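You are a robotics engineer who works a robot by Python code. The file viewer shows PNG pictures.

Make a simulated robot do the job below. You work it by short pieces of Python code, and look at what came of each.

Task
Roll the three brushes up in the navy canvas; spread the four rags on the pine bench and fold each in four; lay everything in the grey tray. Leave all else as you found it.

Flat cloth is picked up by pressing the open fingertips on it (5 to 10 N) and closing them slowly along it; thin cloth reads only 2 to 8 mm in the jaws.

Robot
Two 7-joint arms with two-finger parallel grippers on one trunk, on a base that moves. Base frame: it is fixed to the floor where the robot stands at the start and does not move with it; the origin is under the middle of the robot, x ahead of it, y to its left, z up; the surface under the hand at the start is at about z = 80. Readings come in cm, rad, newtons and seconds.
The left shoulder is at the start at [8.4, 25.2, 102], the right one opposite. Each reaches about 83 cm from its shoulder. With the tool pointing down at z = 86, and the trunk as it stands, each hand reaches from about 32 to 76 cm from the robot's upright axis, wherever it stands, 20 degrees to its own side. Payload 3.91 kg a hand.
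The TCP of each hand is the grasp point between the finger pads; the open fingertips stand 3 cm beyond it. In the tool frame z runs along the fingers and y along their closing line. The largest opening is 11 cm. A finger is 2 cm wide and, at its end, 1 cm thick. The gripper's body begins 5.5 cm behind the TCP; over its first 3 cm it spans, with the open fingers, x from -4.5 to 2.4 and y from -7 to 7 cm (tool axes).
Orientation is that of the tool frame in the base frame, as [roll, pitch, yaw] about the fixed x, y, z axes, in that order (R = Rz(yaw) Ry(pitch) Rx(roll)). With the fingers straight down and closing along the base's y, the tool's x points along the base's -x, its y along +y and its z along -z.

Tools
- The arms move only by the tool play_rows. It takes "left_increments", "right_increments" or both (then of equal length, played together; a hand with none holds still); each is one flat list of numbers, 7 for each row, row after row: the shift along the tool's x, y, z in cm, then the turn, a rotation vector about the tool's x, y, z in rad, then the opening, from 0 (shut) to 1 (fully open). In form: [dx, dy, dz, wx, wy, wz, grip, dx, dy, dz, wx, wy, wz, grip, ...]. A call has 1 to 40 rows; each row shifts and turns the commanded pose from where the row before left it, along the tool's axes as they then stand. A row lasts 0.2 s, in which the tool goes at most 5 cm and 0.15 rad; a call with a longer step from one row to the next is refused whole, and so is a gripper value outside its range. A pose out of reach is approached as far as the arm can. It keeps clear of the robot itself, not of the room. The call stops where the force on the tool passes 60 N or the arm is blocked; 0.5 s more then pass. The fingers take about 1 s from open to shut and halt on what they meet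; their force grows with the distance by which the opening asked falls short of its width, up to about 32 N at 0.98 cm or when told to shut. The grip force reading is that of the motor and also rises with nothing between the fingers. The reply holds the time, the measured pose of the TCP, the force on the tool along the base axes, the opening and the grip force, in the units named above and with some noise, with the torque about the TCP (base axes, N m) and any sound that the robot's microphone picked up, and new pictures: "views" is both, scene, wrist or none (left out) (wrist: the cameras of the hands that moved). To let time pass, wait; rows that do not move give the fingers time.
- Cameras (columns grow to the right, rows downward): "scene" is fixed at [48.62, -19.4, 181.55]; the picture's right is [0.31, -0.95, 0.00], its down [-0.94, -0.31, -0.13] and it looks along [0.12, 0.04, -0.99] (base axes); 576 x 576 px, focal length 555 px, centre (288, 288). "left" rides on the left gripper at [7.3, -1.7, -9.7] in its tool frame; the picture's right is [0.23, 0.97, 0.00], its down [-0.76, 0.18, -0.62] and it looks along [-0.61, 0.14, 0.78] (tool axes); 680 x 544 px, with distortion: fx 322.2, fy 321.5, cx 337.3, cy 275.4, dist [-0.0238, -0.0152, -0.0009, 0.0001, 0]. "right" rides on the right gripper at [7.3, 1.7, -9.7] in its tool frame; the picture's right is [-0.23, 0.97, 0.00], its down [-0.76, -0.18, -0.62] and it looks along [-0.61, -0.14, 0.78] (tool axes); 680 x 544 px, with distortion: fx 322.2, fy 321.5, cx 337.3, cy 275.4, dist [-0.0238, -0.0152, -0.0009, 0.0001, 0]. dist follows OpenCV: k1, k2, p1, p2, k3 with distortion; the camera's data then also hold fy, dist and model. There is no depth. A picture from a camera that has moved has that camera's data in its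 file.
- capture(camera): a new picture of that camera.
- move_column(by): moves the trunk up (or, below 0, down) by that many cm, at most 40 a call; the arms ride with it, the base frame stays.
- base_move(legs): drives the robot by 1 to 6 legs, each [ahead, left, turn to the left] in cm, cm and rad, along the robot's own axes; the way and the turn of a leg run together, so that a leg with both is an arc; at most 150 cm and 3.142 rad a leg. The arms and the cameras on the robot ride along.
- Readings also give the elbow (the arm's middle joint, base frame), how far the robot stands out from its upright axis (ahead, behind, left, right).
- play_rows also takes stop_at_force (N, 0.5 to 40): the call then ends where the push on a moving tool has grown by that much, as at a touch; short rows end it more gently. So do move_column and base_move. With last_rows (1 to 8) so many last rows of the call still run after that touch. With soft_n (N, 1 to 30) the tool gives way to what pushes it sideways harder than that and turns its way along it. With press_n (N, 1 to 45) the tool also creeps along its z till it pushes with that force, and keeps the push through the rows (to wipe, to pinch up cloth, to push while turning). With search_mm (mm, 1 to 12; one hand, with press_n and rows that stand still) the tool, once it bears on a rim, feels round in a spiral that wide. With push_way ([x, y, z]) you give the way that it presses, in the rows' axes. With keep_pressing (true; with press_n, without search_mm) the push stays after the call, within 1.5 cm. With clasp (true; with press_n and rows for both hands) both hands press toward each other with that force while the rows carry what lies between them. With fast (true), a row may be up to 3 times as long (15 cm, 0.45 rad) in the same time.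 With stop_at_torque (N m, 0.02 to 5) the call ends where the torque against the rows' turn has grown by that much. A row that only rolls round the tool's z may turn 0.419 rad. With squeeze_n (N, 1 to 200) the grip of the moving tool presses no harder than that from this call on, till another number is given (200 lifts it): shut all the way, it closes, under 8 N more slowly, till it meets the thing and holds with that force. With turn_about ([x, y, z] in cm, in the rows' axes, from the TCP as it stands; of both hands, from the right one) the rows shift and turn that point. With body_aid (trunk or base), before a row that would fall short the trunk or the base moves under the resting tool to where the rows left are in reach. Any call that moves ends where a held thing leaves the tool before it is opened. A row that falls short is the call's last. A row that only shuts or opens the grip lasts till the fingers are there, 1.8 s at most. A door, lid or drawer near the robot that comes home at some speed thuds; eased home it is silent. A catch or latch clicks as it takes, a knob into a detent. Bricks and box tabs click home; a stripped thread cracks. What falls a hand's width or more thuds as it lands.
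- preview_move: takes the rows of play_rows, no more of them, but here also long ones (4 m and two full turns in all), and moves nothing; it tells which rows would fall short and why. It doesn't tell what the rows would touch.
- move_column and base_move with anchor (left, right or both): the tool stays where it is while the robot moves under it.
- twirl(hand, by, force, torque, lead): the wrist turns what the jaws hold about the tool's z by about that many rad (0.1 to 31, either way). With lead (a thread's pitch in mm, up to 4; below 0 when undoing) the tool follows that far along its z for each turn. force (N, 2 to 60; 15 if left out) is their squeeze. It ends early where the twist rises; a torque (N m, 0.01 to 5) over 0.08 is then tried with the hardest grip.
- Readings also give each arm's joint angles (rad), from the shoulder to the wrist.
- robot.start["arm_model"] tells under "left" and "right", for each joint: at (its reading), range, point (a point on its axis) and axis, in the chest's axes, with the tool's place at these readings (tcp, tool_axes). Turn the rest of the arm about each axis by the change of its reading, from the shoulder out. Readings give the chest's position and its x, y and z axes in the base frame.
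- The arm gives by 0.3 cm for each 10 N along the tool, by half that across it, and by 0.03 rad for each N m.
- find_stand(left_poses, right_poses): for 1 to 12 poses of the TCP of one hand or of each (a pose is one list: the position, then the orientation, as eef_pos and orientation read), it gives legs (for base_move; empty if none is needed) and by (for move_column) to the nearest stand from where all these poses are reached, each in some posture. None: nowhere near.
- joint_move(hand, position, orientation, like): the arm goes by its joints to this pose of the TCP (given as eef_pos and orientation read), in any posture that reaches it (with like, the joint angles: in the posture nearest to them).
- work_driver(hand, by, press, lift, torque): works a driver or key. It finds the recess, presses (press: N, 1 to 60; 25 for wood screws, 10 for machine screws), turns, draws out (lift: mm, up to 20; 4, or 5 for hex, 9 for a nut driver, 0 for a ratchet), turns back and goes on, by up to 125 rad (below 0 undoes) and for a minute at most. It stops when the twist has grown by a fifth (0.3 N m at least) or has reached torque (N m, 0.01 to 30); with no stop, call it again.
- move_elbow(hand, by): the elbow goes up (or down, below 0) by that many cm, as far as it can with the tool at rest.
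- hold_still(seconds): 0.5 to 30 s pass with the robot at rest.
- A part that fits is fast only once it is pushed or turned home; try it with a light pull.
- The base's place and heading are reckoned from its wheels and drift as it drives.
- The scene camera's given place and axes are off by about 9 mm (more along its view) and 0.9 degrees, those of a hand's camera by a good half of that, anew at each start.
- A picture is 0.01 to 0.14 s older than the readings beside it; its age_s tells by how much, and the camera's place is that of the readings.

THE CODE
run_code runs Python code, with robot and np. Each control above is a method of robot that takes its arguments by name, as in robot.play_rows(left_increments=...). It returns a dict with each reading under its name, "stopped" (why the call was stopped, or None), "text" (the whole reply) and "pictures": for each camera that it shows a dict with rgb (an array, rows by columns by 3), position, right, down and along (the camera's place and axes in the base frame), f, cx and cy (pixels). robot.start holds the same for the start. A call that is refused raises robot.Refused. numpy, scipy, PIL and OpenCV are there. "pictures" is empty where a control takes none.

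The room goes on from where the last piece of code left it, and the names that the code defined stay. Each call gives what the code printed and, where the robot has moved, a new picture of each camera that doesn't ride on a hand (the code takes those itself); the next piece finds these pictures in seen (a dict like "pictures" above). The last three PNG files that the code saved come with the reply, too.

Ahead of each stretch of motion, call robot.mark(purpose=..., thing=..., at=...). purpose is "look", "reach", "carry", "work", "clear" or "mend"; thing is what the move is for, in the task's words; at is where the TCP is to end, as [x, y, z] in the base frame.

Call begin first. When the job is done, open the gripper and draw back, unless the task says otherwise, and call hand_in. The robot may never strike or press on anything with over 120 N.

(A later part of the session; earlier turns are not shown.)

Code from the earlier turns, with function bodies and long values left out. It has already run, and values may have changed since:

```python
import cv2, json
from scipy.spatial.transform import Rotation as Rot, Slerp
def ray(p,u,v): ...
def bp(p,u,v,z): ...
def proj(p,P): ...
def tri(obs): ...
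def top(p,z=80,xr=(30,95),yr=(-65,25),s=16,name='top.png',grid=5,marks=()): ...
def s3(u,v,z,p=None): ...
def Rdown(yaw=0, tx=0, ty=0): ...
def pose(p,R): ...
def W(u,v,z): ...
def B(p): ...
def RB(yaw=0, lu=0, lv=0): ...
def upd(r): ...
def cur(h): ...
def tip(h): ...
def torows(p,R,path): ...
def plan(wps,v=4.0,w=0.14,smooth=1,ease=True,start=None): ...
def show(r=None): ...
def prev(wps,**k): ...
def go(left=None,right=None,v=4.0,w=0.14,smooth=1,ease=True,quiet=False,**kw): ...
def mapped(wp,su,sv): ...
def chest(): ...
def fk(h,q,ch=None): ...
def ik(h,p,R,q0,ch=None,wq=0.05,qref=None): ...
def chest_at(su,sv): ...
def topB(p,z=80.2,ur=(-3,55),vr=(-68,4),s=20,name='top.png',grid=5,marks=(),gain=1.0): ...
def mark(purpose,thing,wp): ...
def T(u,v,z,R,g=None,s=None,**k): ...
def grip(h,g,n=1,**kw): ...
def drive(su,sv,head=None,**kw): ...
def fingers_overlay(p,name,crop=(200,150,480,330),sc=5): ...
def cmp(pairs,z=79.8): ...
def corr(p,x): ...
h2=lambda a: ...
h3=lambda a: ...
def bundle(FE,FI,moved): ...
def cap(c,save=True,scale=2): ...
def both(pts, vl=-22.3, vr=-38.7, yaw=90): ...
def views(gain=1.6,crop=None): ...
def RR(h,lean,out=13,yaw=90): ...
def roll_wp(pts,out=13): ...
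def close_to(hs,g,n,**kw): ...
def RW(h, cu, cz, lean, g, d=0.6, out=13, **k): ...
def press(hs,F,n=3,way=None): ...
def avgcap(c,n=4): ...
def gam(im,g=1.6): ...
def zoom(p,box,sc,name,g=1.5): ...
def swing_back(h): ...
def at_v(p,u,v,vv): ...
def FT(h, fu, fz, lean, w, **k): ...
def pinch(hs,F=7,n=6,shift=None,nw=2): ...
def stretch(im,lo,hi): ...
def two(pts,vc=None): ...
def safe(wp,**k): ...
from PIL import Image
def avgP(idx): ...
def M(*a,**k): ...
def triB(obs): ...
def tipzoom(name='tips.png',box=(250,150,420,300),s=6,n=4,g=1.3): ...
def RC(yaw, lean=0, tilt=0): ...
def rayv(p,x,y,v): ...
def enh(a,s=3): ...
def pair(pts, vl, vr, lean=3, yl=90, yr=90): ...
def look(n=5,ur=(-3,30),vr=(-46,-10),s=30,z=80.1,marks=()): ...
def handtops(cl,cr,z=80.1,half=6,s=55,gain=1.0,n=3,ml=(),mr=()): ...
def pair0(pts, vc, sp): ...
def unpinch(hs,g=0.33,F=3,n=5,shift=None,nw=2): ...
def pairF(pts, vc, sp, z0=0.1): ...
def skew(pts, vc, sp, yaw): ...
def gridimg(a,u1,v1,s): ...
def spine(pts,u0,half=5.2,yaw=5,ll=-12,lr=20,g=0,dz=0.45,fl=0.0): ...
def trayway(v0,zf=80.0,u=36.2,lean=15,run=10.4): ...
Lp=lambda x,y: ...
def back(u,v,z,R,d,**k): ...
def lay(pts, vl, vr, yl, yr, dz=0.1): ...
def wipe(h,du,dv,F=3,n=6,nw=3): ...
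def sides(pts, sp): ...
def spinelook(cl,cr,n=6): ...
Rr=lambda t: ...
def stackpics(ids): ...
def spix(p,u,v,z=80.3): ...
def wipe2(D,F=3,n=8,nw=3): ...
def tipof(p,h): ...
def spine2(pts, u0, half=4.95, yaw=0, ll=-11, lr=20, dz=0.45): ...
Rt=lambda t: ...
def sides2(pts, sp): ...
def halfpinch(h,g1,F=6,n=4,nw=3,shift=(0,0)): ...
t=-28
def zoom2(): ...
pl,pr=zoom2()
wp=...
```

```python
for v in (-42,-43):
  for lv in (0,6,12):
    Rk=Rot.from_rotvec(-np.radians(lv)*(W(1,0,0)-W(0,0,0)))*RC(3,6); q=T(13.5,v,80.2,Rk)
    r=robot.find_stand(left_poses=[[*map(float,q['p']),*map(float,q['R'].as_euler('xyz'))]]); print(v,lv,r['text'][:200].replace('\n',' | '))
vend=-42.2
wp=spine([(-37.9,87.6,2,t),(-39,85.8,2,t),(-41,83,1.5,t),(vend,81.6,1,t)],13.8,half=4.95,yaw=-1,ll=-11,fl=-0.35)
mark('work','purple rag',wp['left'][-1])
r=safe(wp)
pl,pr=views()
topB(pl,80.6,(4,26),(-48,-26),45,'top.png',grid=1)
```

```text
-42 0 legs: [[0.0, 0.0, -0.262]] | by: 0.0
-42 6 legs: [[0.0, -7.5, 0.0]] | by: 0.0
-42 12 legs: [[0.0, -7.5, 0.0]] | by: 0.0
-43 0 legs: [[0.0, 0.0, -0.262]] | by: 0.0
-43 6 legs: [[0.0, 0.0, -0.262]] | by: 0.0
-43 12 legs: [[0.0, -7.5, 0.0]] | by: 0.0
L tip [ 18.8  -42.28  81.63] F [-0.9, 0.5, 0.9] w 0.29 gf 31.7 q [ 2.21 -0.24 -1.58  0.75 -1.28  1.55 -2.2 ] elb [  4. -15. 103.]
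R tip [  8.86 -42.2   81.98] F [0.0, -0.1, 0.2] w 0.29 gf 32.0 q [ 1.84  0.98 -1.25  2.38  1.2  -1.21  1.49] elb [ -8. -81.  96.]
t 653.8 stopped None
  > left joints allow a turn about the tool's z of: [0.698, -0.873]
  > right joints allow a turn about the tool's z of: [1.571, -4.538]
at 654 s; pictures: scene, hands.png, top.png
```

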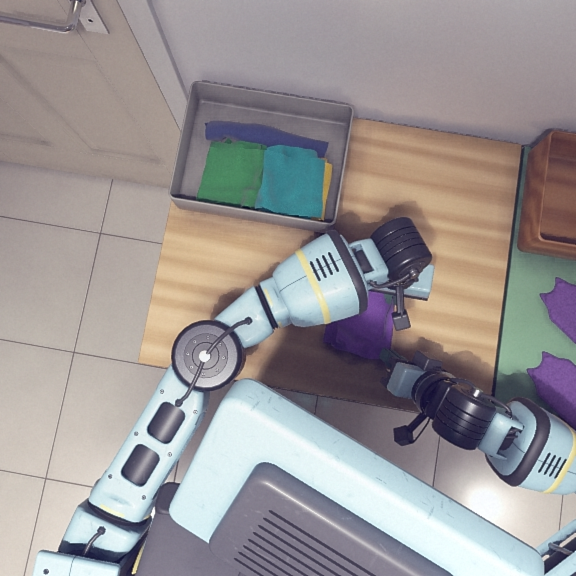

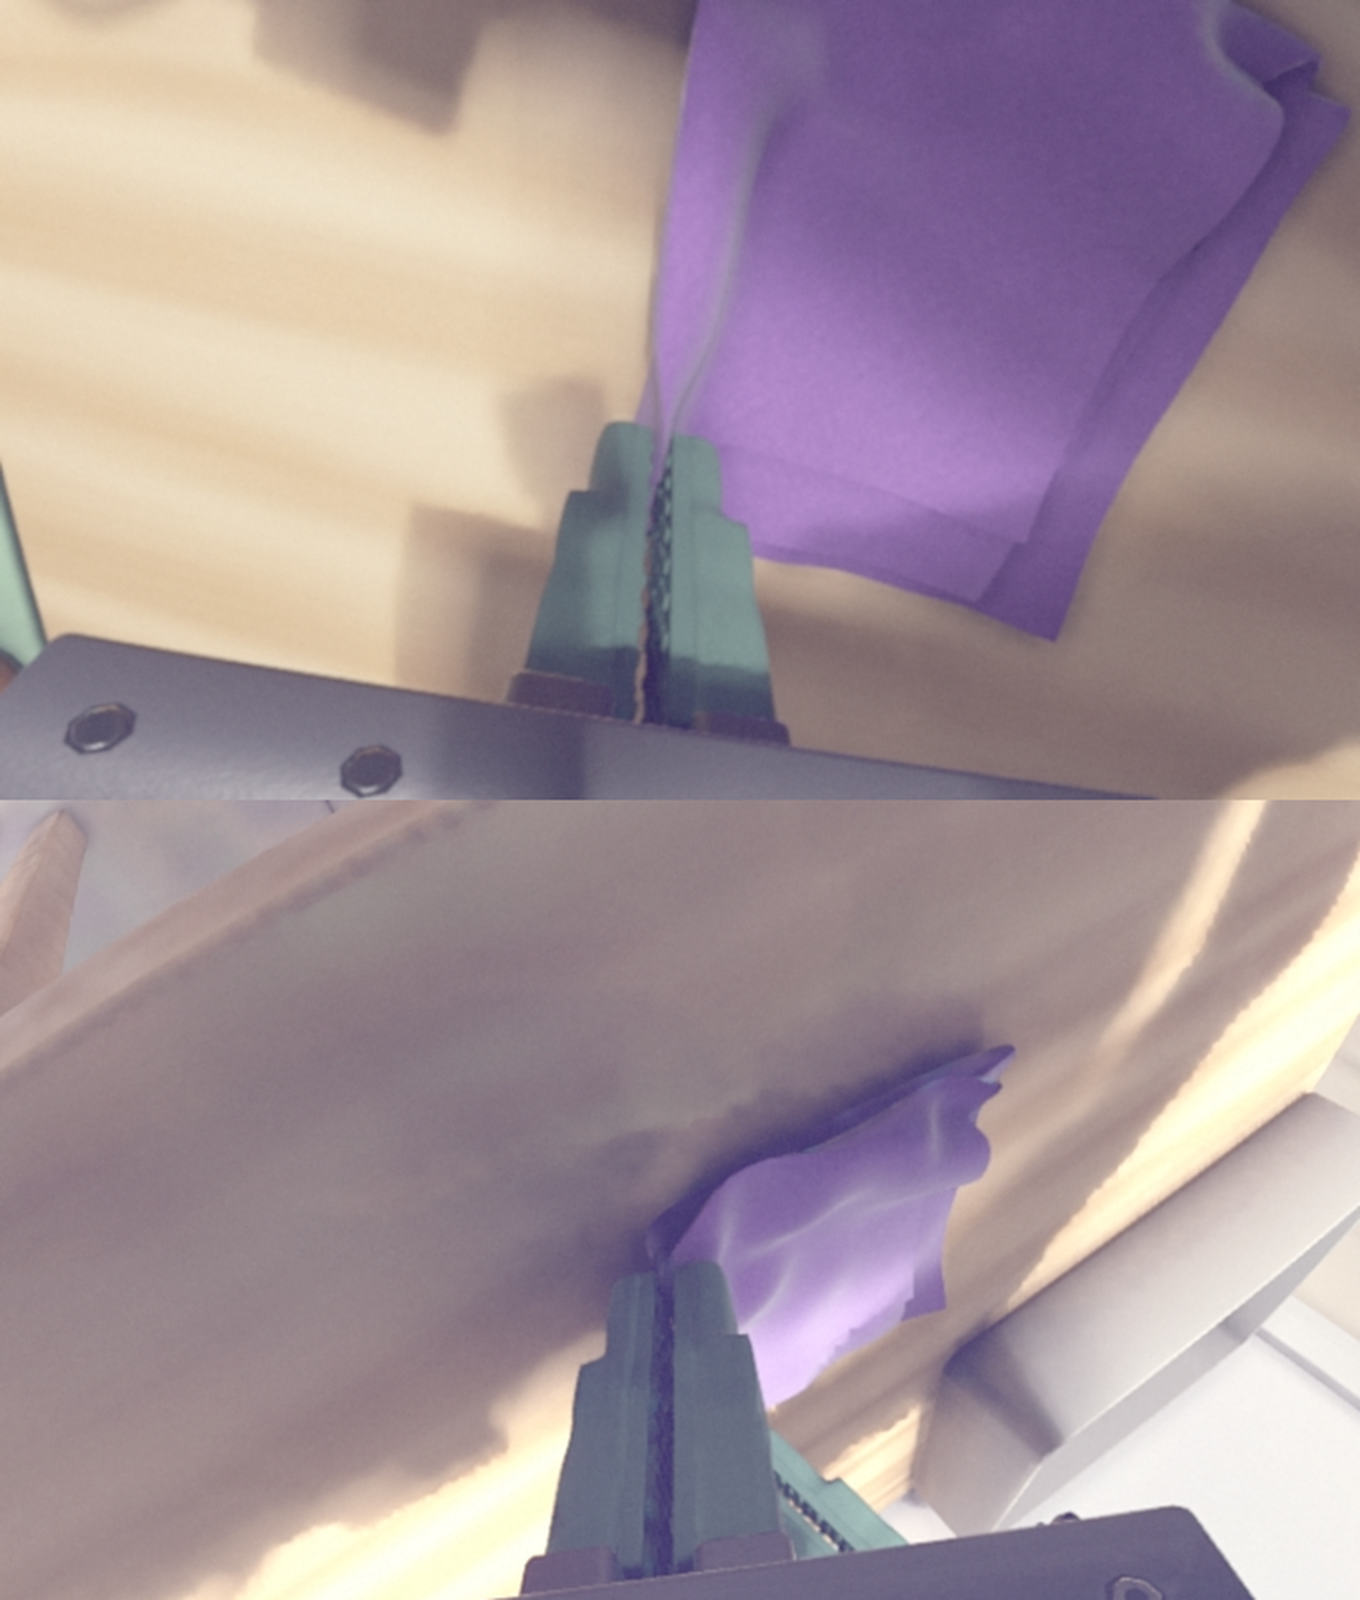

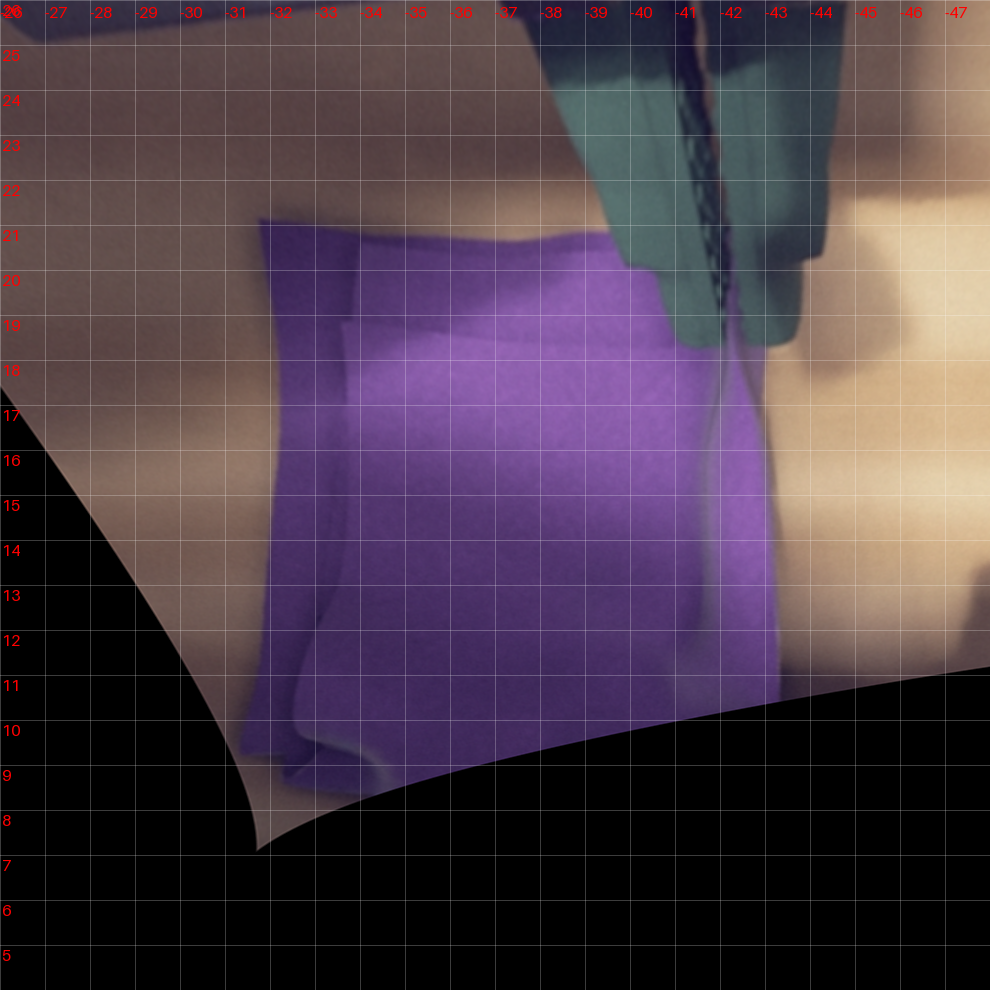

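```python
wp=spine([(-40.8,81.45,0.5,t)],13.8,half=4.95,yaw=-1,ll=-11,fl=-0.25)
mark('work','purple rag',wp['left'][-1])
r=safe(wp)
pl,pr=views()
topB(pl,80.6,(4,26),(-48,-26),45,'top.png',grid=1,gain=1.4)
```

```text
L tip [ 18.77 -40.89  81.45] F [-0.8, 0.1, 1.2] w 0.29 gf 31.7 q [ 2.21 -0.21 -1.6   0.8  -1.29  1.57 -2.17] elb [  4. -14. 103.]
R tip [  8.85 -40.65  81.96] F [-0.2, -0.3, 0.3] w 0.29 gf 32.4 q [ 1.84  0.93 -1.25  2.38  1.16 -1.23  1.55] elb [ -7. -80.  95.]
t 655.3 stopped None
  > left joints allow a turn about the tool's z of: [0.698, -2.443]
  > right joints allow a turn about the tool's z of: [1.92, -4.712]
at 655 s; pictures: scene, hands.png, top.png
```

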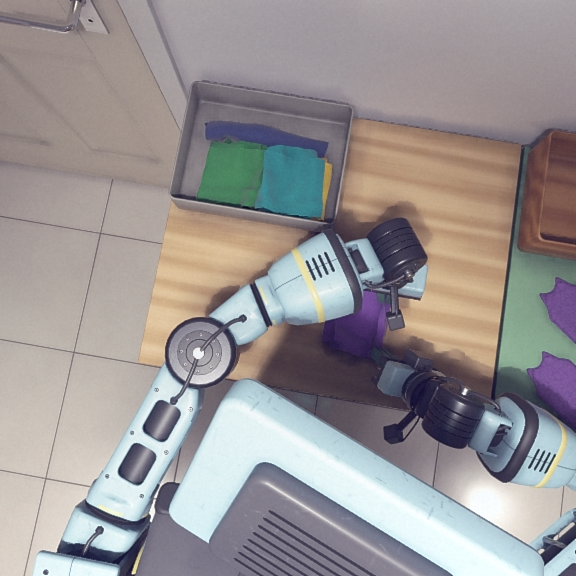

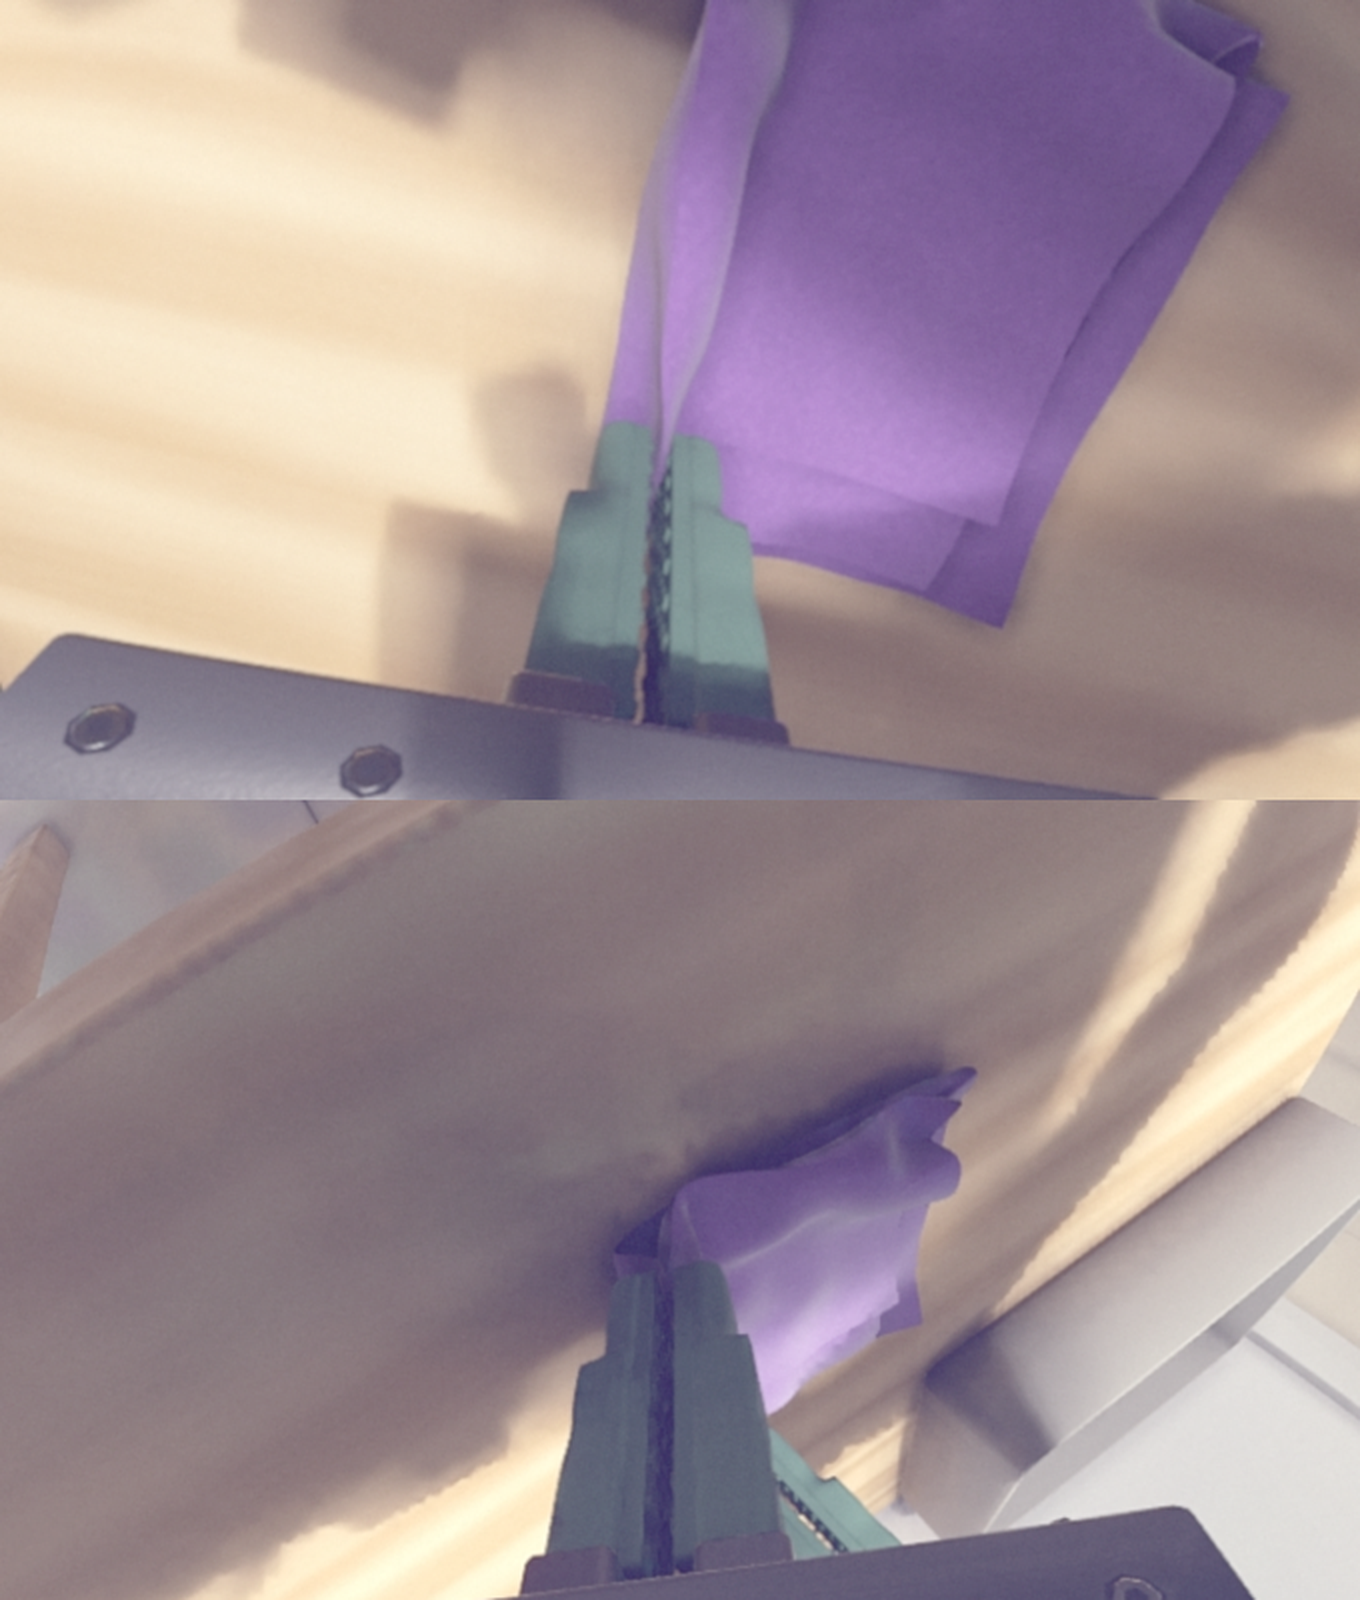

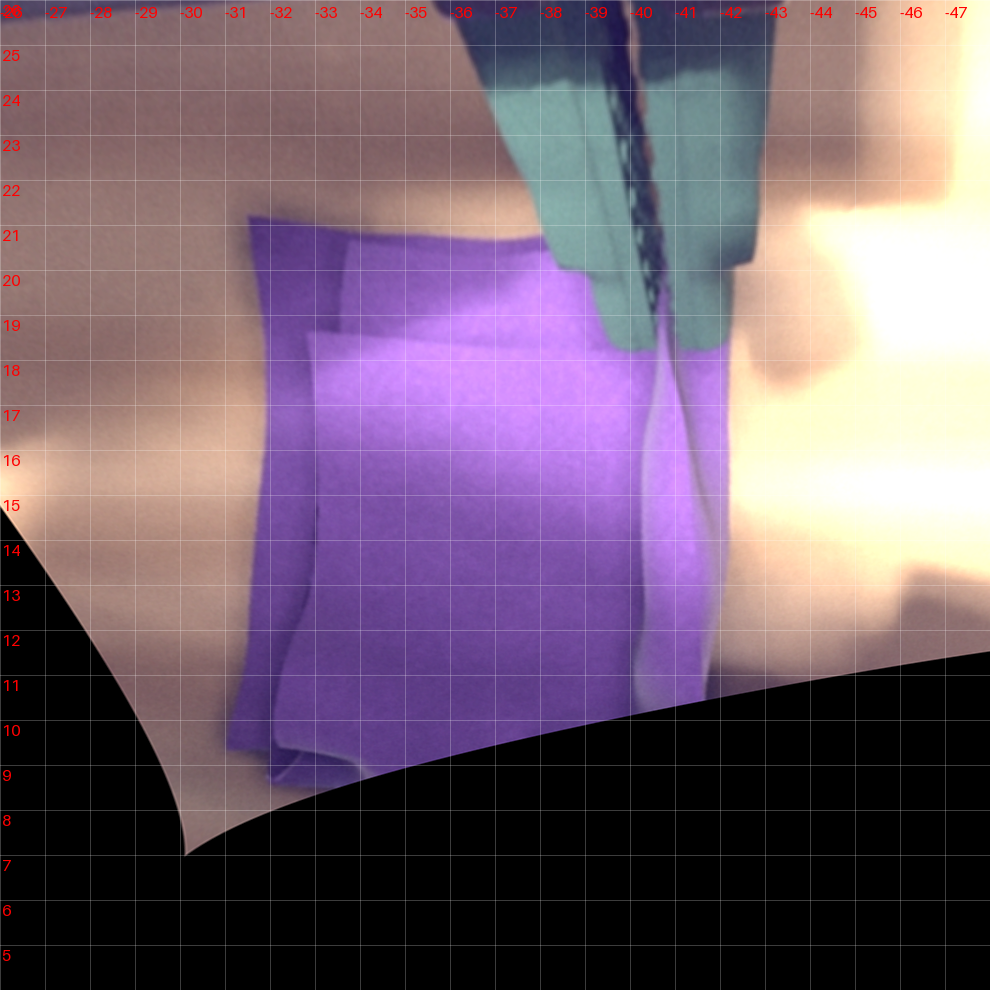

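```python
def RL(yaw,lean,lv): return Rot.from_rotvec(-np.radians(lv)*(W(1,0,0)-W(0,0,0)))*RC(yaw,lean)
def relwp(extra):
    w=spine([(-41.0,81.6,0.5,t,0.2),(-41.6,84.3,2,t,0.25)],13.8,half=4.95,yaw=-1,ll=-11,fl=-0.25)
    for h in w: w[h][0]['n']=3
    w['left']+=extra
    w['right']+=[T(9,-51,89,RB(0,-10,-15)),T(11,-57,92,RC(0))]
    return w
for lean in (6,0,-6):
  for lv in (0,6,12,18):
    for u in (14,):
      w=relwp([T(17.5,-40.5,86,RL(1,-7,max(lv,7)),g=.33),T(u+.3,-40.2,85.5,RL(1,lean,lv),g=.36),T(u,-41.4,80.3,RL(1,lean,lv),g=.34)])
      s=prev(w); print(lean,lv,u,s[:150].replace('\n',' | '))
```

```text
6 0 14 every row is in reach
6 6 14 every row is in reach
6 12 14 every row is in reach
6 18 14 every row is in reach
0 0 14 every row is in reach
0 6 14 every row is in reach
0 12 14 every row is in reach
0 18 14 every row is in reach
-6 0 14 every row is in reach
-6 6 14 every row is in reach
-6 12 14 every row is in reach
-6 18 14 every row is in reach
at 655 s; pictures: scene
```

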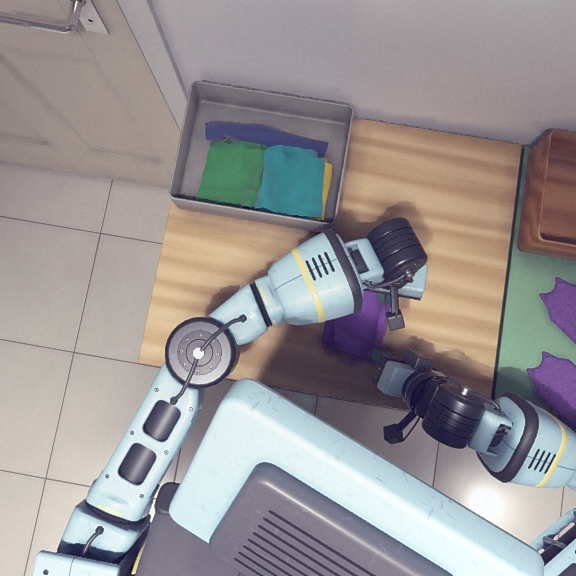

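```python
w=relwp([T(17.5,-40.5,86,RL(1,-7,5),g=.33),T(14.3,-40.2,85.5,RL(0,3,0),g=.36)])
mark('clear','purple rag',w['left'][-1])
r=safe(w)
P=handtops((14.5,-37.5),None,z=80.8,half=9)
views()
```

```text
L tip [ 14.28 -40.24  85.43] F [-0.2, 0.2, 0.7] w 3.99 gf 0.1 q [ 2.25 -0.11 -1.49  1.27 -1.57  1.66 -1.77] elb [  4. -11. 104.]
R tip [ 11.   -57.03  92.03] F [-0.5, 0.1, -0.4] w 2.82 gf 0.1 q [ 2.27  0.97 -1.3   1.95  1.75 -1.87  1.02] elb [ -7. -80. 104.]
t 659.1 stopped None
  > left joints allow a turn about the tool's z of: [1.222, -4.712]
  > right joints allow a turn about the tool's z of: [1.92, -4.014]
at 659 s; pictures: scene, ht.png, hands.png
```

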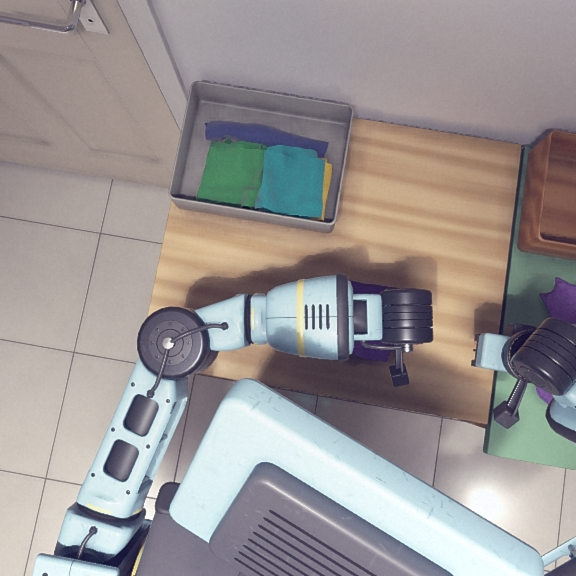

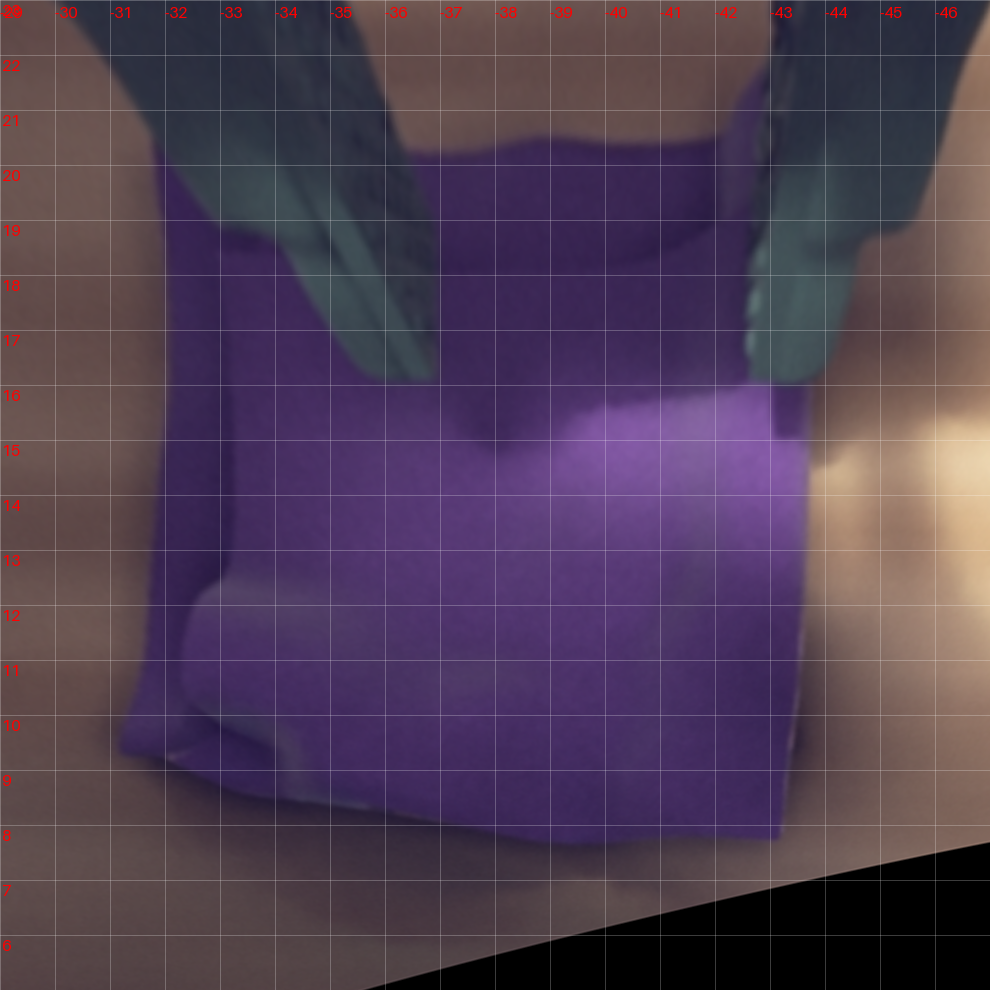

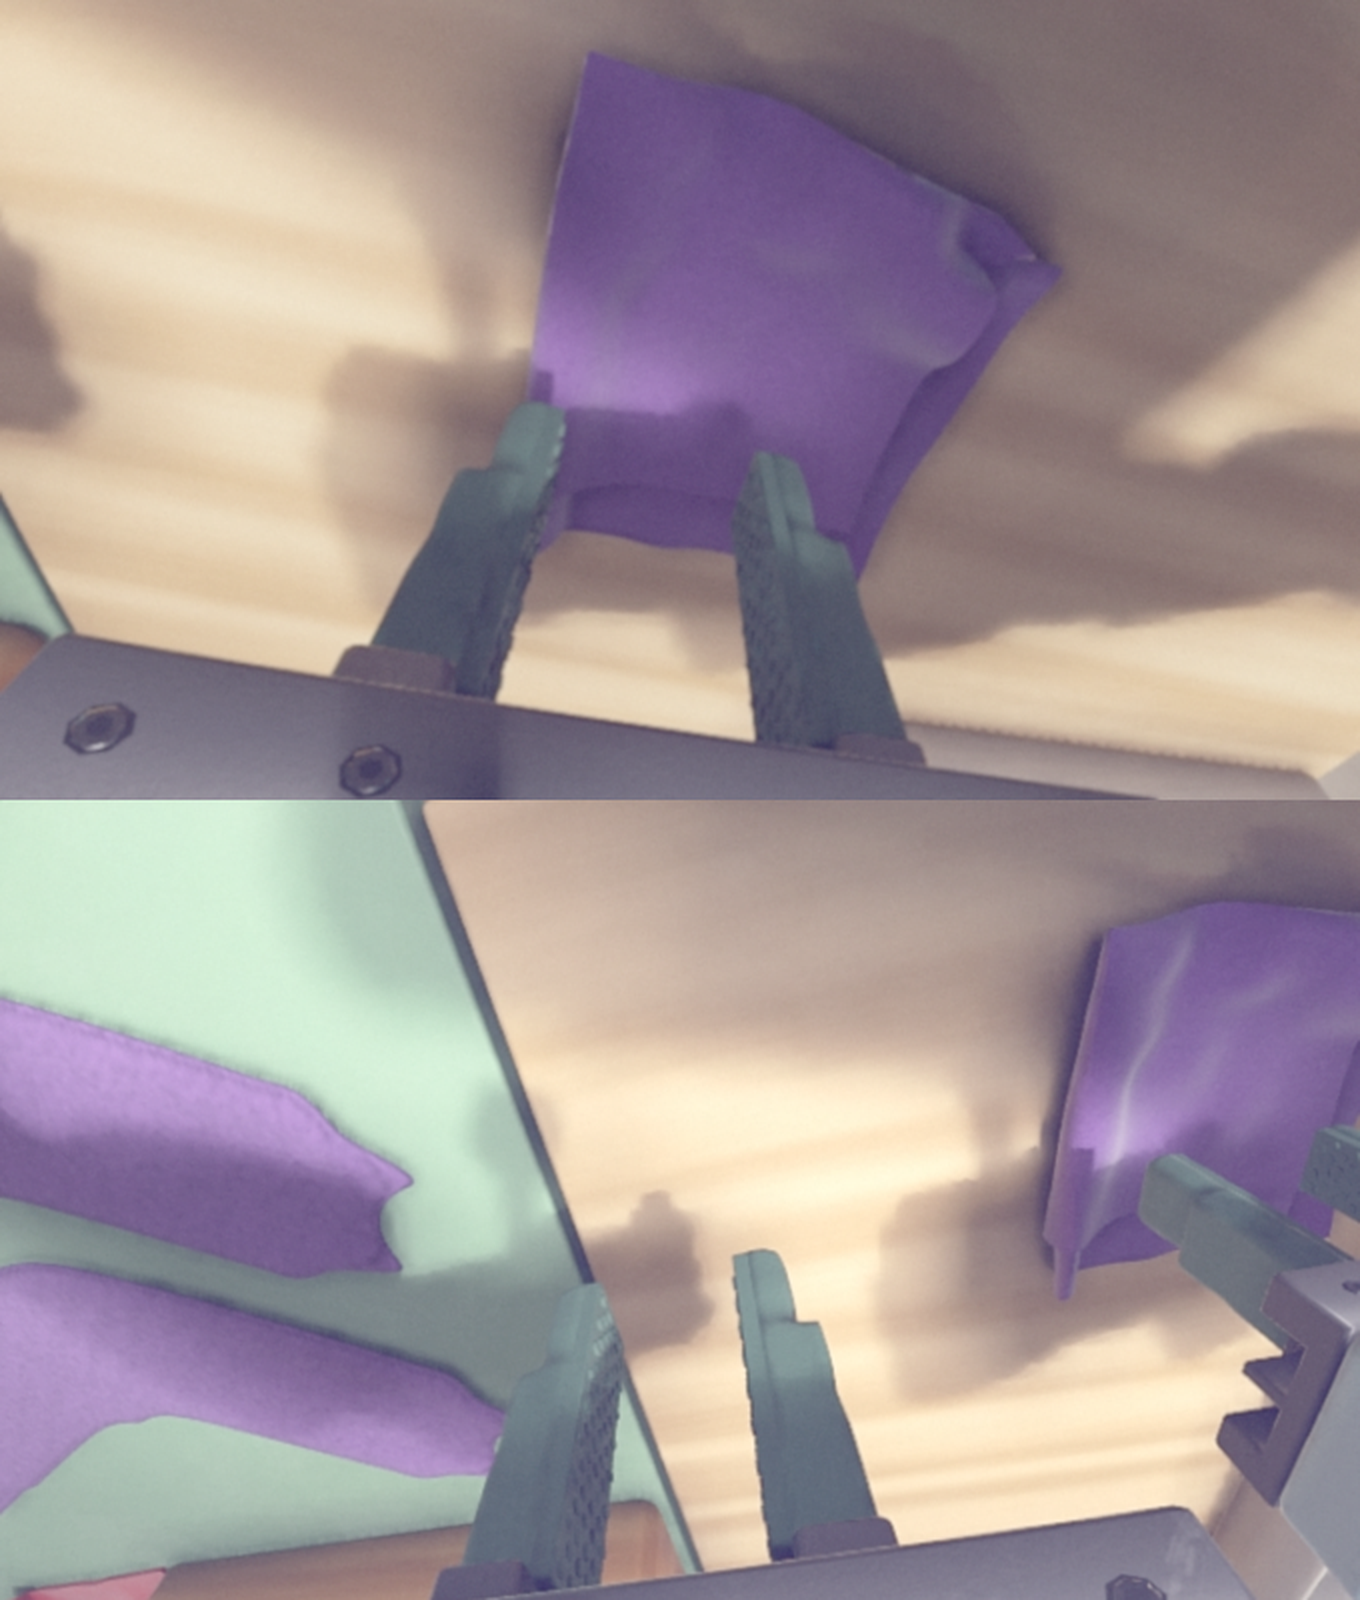

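```python
q=T(14.0,-42.25,81.0,RL(-2,6,0),g=.34,s=1.5)
print(prev({'left':[q,T(14.0,-42.25,80.0,RL(-2,6,0),g=.34)]}))
mark('reach','purple rag',q)
r=safe({'left':[q]})
r=pinch(['left'],F=5,n=7,nw=2,shift={'left':(0,1.6)})
r=grip('left',0.0,n=2,squeeze_n=25); show(r)
views()
```

```text
every row is in reach
L tip [ 14.04 -42.24  81.03] F [-0.6, 0.1, 0.9] w 3.69 gf 0.0 q [ 2.2  -0.15 -1.56  1.28 -1.66  1.57 -1.75] elb [  4. -12. 102.]
R tip [ 11.   -57.01  92.04] F [-0.4, 0.0, -0.4] w 2.82 gf 0.1 q [ 2.27  0.96 -1.3   1.95  1.75 -1.87  1.02] elb [ -7. -80. 104.]
t 660.8 stopped None
  > left joints allow a turn about the tool's z of: [1.222, -4.712]
L tip [ 14.04 -40.64  80.34] F [0.1, -0.6, 4.3] w 0.82 gf 26.1 q [ 2.19 -0.09 -1.56  1.35 -1.67  1.56 -1.74] elb [  5. -10. 102.]
R tip [ 10.98 -57.03  92.04] F [-0.4, -0.1, -0.3] w 2.82 gf 0.1 q [ 2.27  0.96 -1.3   1.95  1.75 -1.87  1.02] elb [ -7. -80. 104.]
t 662.9 stopped None
  > left joints allow a turn about the tool's z of: [1.222, -4.887]
L tip [ 14.05 -40.64  80.34] F [0.0, -0.7, 4.1] w 0.82 gf 26.6 q [ 2.19 -0.09 -1.56  1.35 -1.67  1.56 -1.74] elb [  5. -10. 102.]
R tip [ 10.99 -57.03  92.03] F [-0.5, -0.1, -0.2] w 2.82 gf 0.0 q [ 2.27  0.96 -1.3   1.95  1.75 -1.87  1.02] elb [ -7. -80. 104.]
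t 663.4 stopped None
  > left joints allow a turn about the tool's z of: [1.222, -4.887]
at 663 s; pictures: scene, hands.png
```

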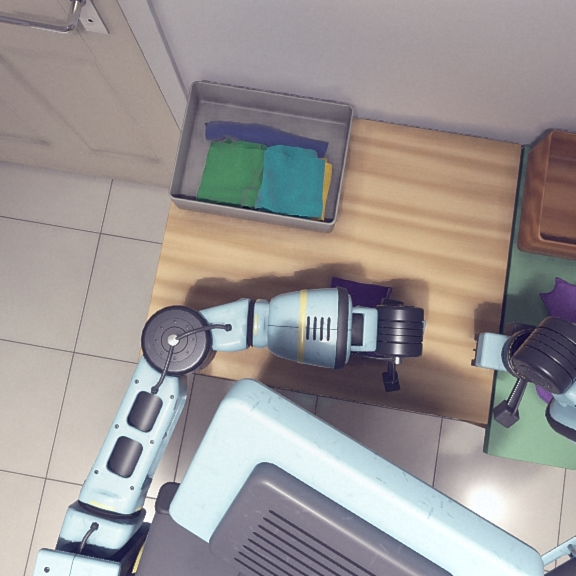

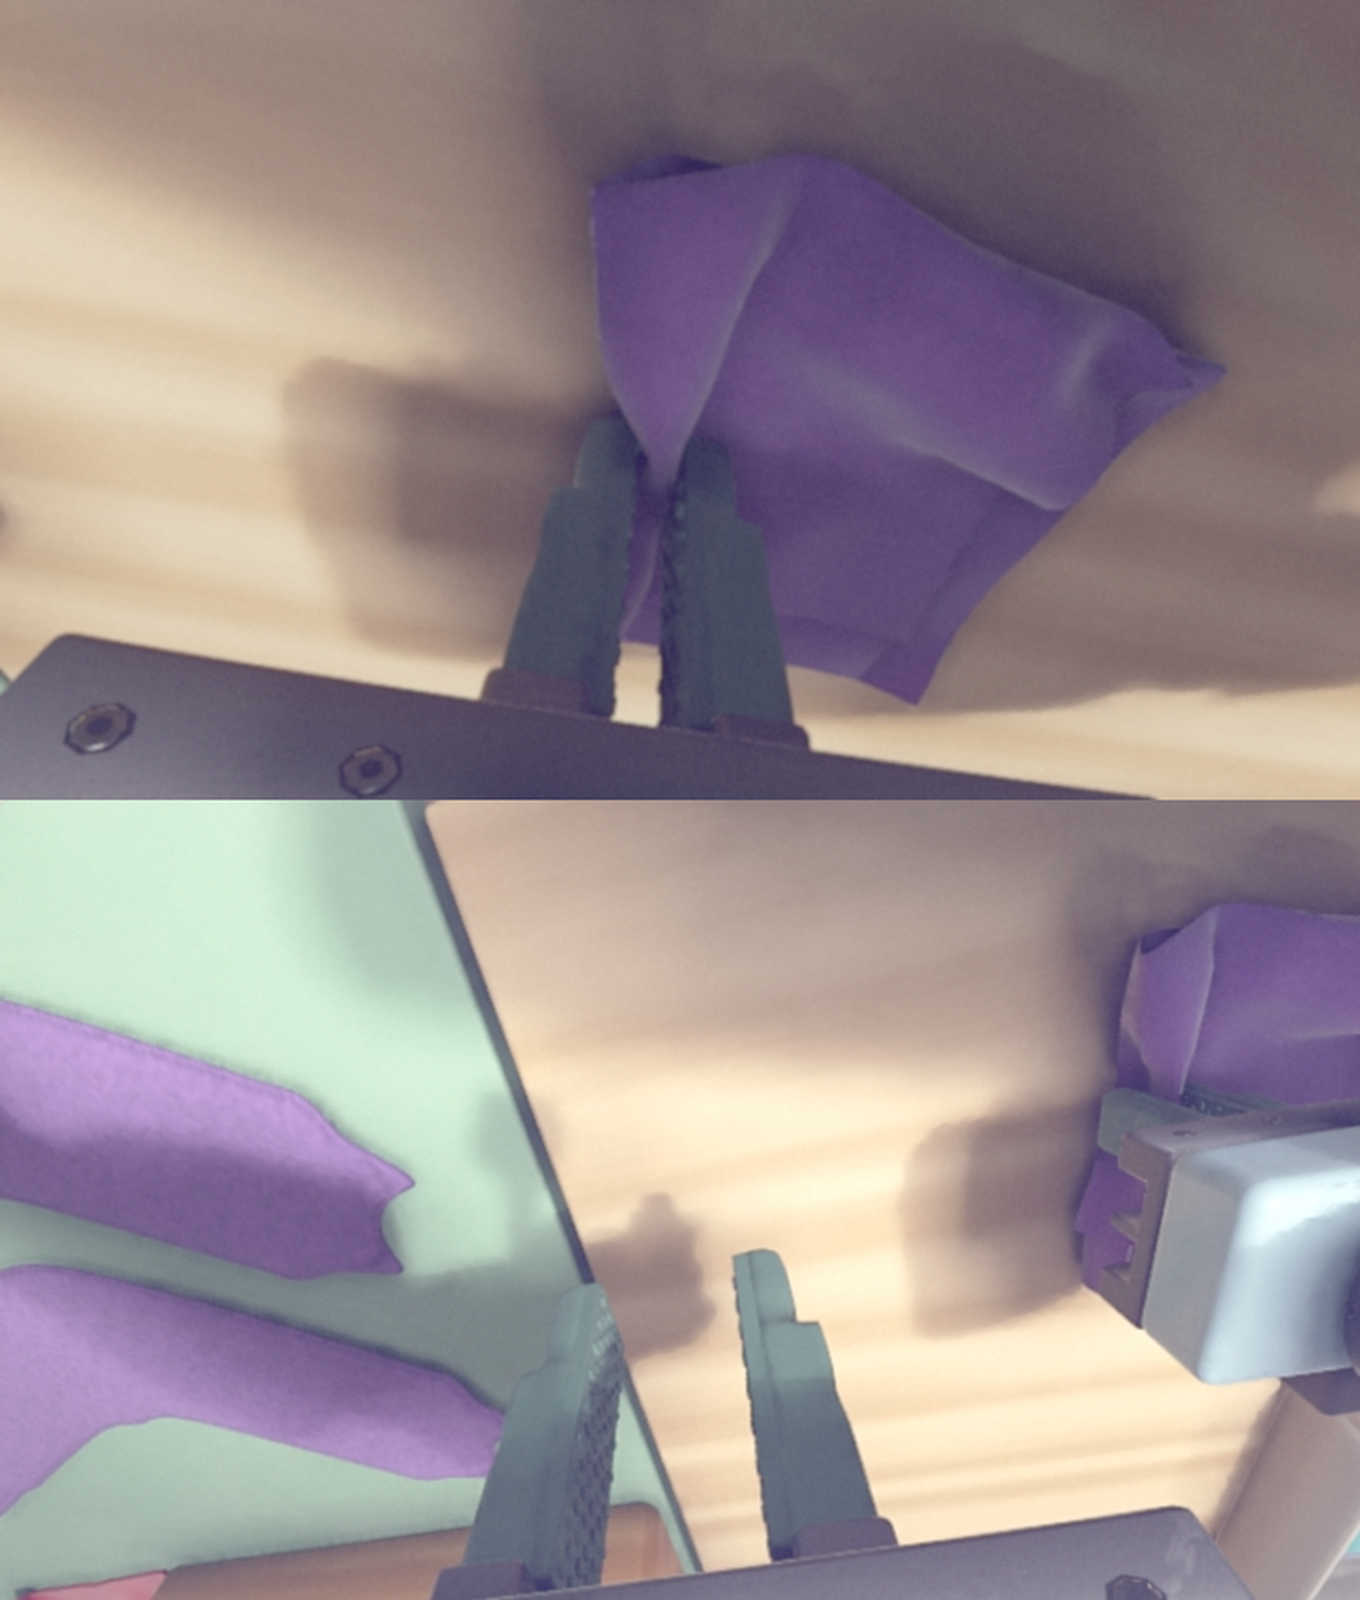

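```python
Rr=lambda t:RB(0,-15,t)
wp={'left':[T(14.1,-38.5,86,RL(-1,6,0),g=0,s=2.2),T(15.5,-33,94.5,RB(0,-8,0),g=0,s=3),T(23,-14,99,RB(0,-11,0),g=0,s=4),T(33.5,-5.8,99,Rr(0),g=0,s=3),T(36.6,-5.0,96.3,Rr(0),g=0,s=1.5)]}
mark('carry','purple rag',wp['left'][-1])
r=safe(wp)
pl=avgcap('left',3); Image.fromarray((np.clip((pl['rgb']/255.)**(1/1.4),0,1)*255).astype('uint8')).resize((1360,1088),Image.LANCZOS).save('l.png')
topB(pl,81.6,(27,51),(-24,3),36,'top.png',grid=1,gain=1.3)
```

```text
L tip [36.59 -4.93 96.26] F [-0.7, 0.3, 0.7] w 0.8 gf 26.0 q [ 2.4   0.37 -1.47  0.8  -1.66  1.61 -2.71] elb [  3.   5. 109.]
R tip [ 11.   -57.02  92.04] F [-0.6, -0.1, -0.2] w 2.82 gf 0.0 q [ 2.27  0.96 -1.3   1.95  1.75 -1.87  1.02] elb [ -7. -80. 104.]
t 668.5 stopped None
  > left joints allow a turn about the tool's z of: [0.175, -5.76]
at 669 s; pictures: scene, l.png, top.png
```

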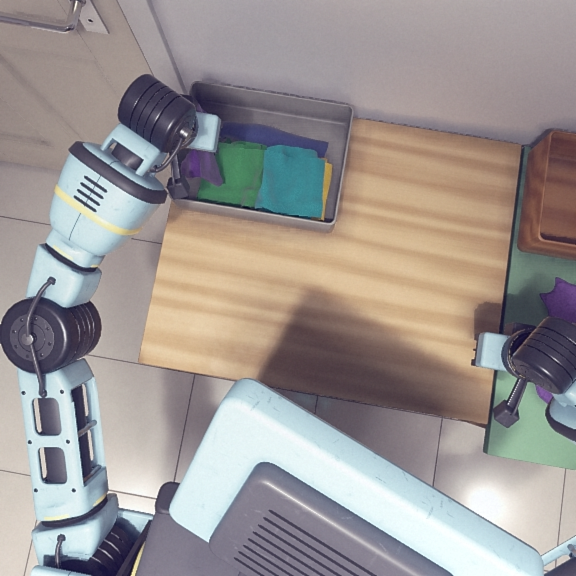

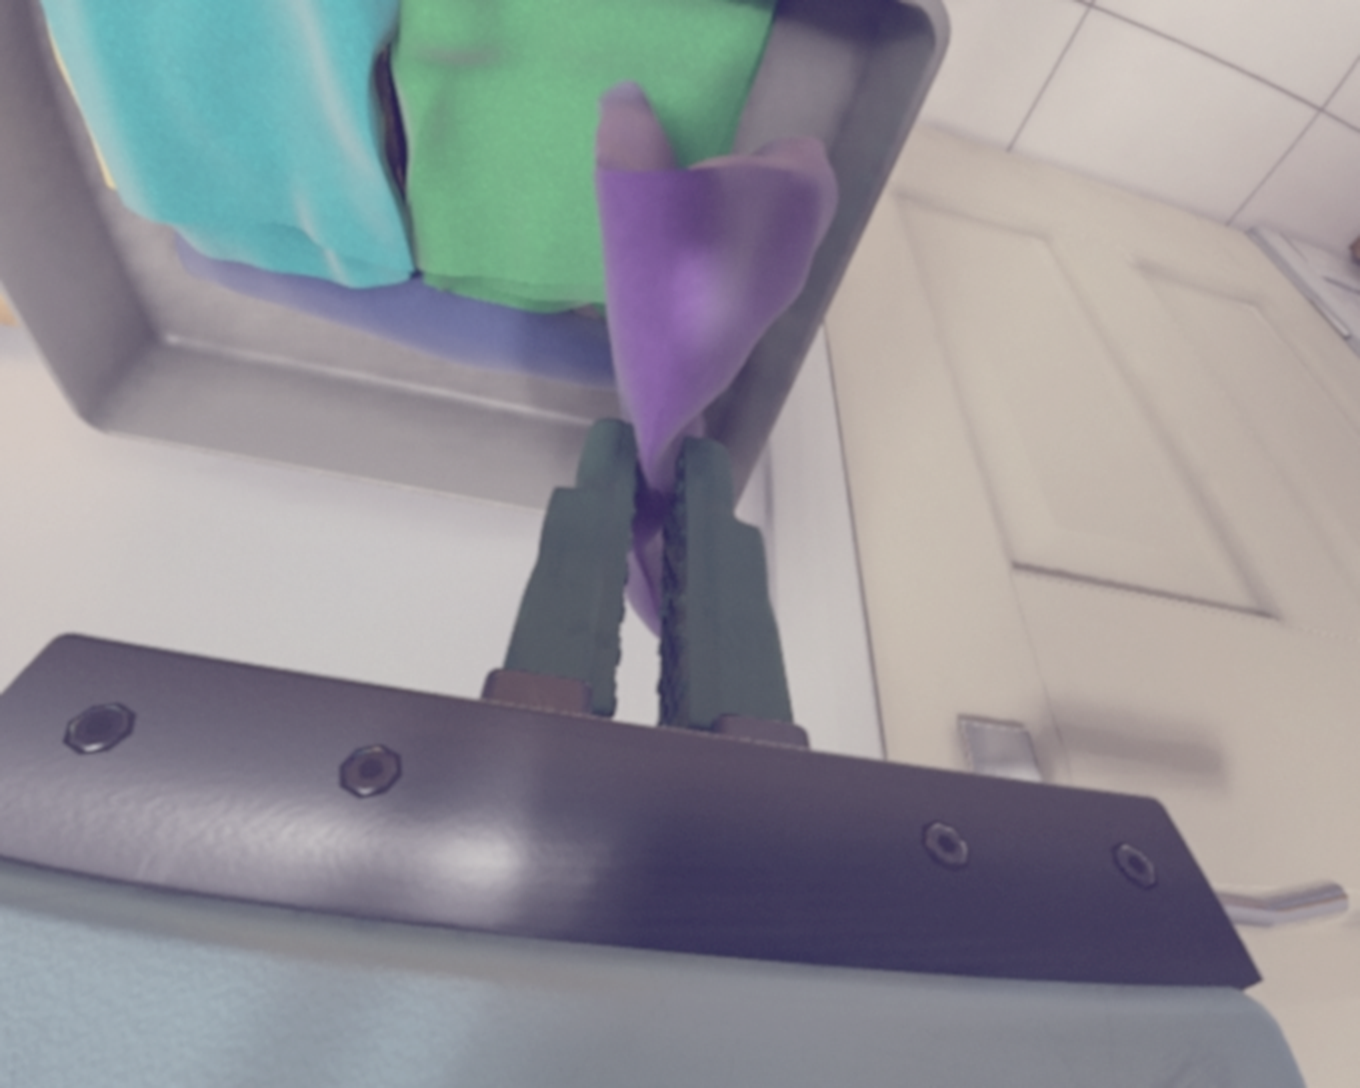

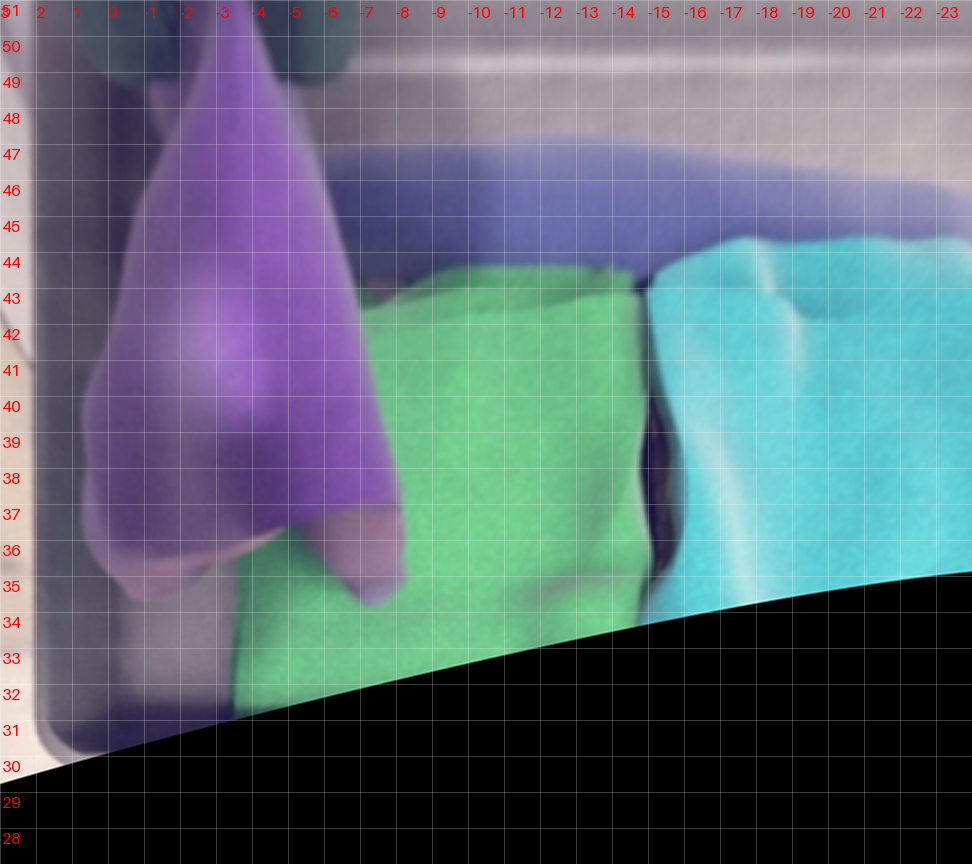

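```python
ps=avgcap('scene',4)
a=ps['rgb'][120:220,165:265]; Image.fromarray((np.clip((a/255.)**(1/1.5),0,1)*255).astype('uint8')).resize((1000,1000),Image.BICUBIC).save('s.png')
for z in (84,85,86,87,88): print(z,B(bp(pl,311,42,z)),B(bp(pl,407,70,z)), B(bp(ps,221,184,z)))
```

```text
84 [33.58 -7.46 84.  ] [33.62 -1.44 84.  ] [33.72 -8.29 84.  ]
85 [33.26 -7.4  85.  ] [33.3  -1.65 85.  ] [33.42 -8.48 85.  ]
86 [32.95 -7.35 86.  ] [32.98 -1.87 86.  ] [33.12 -8.67 86.  ]
87 [32.63 -7.29 87.  ] [32.66 -2.08 87.  ] [32.82 -8.87 87.  ]
88 [32.31 -7.23 88.  ] [32.34 -2.3  88.  ] [32.52 -9.06 88.  ]
at 670 s; pictures: s.png
```

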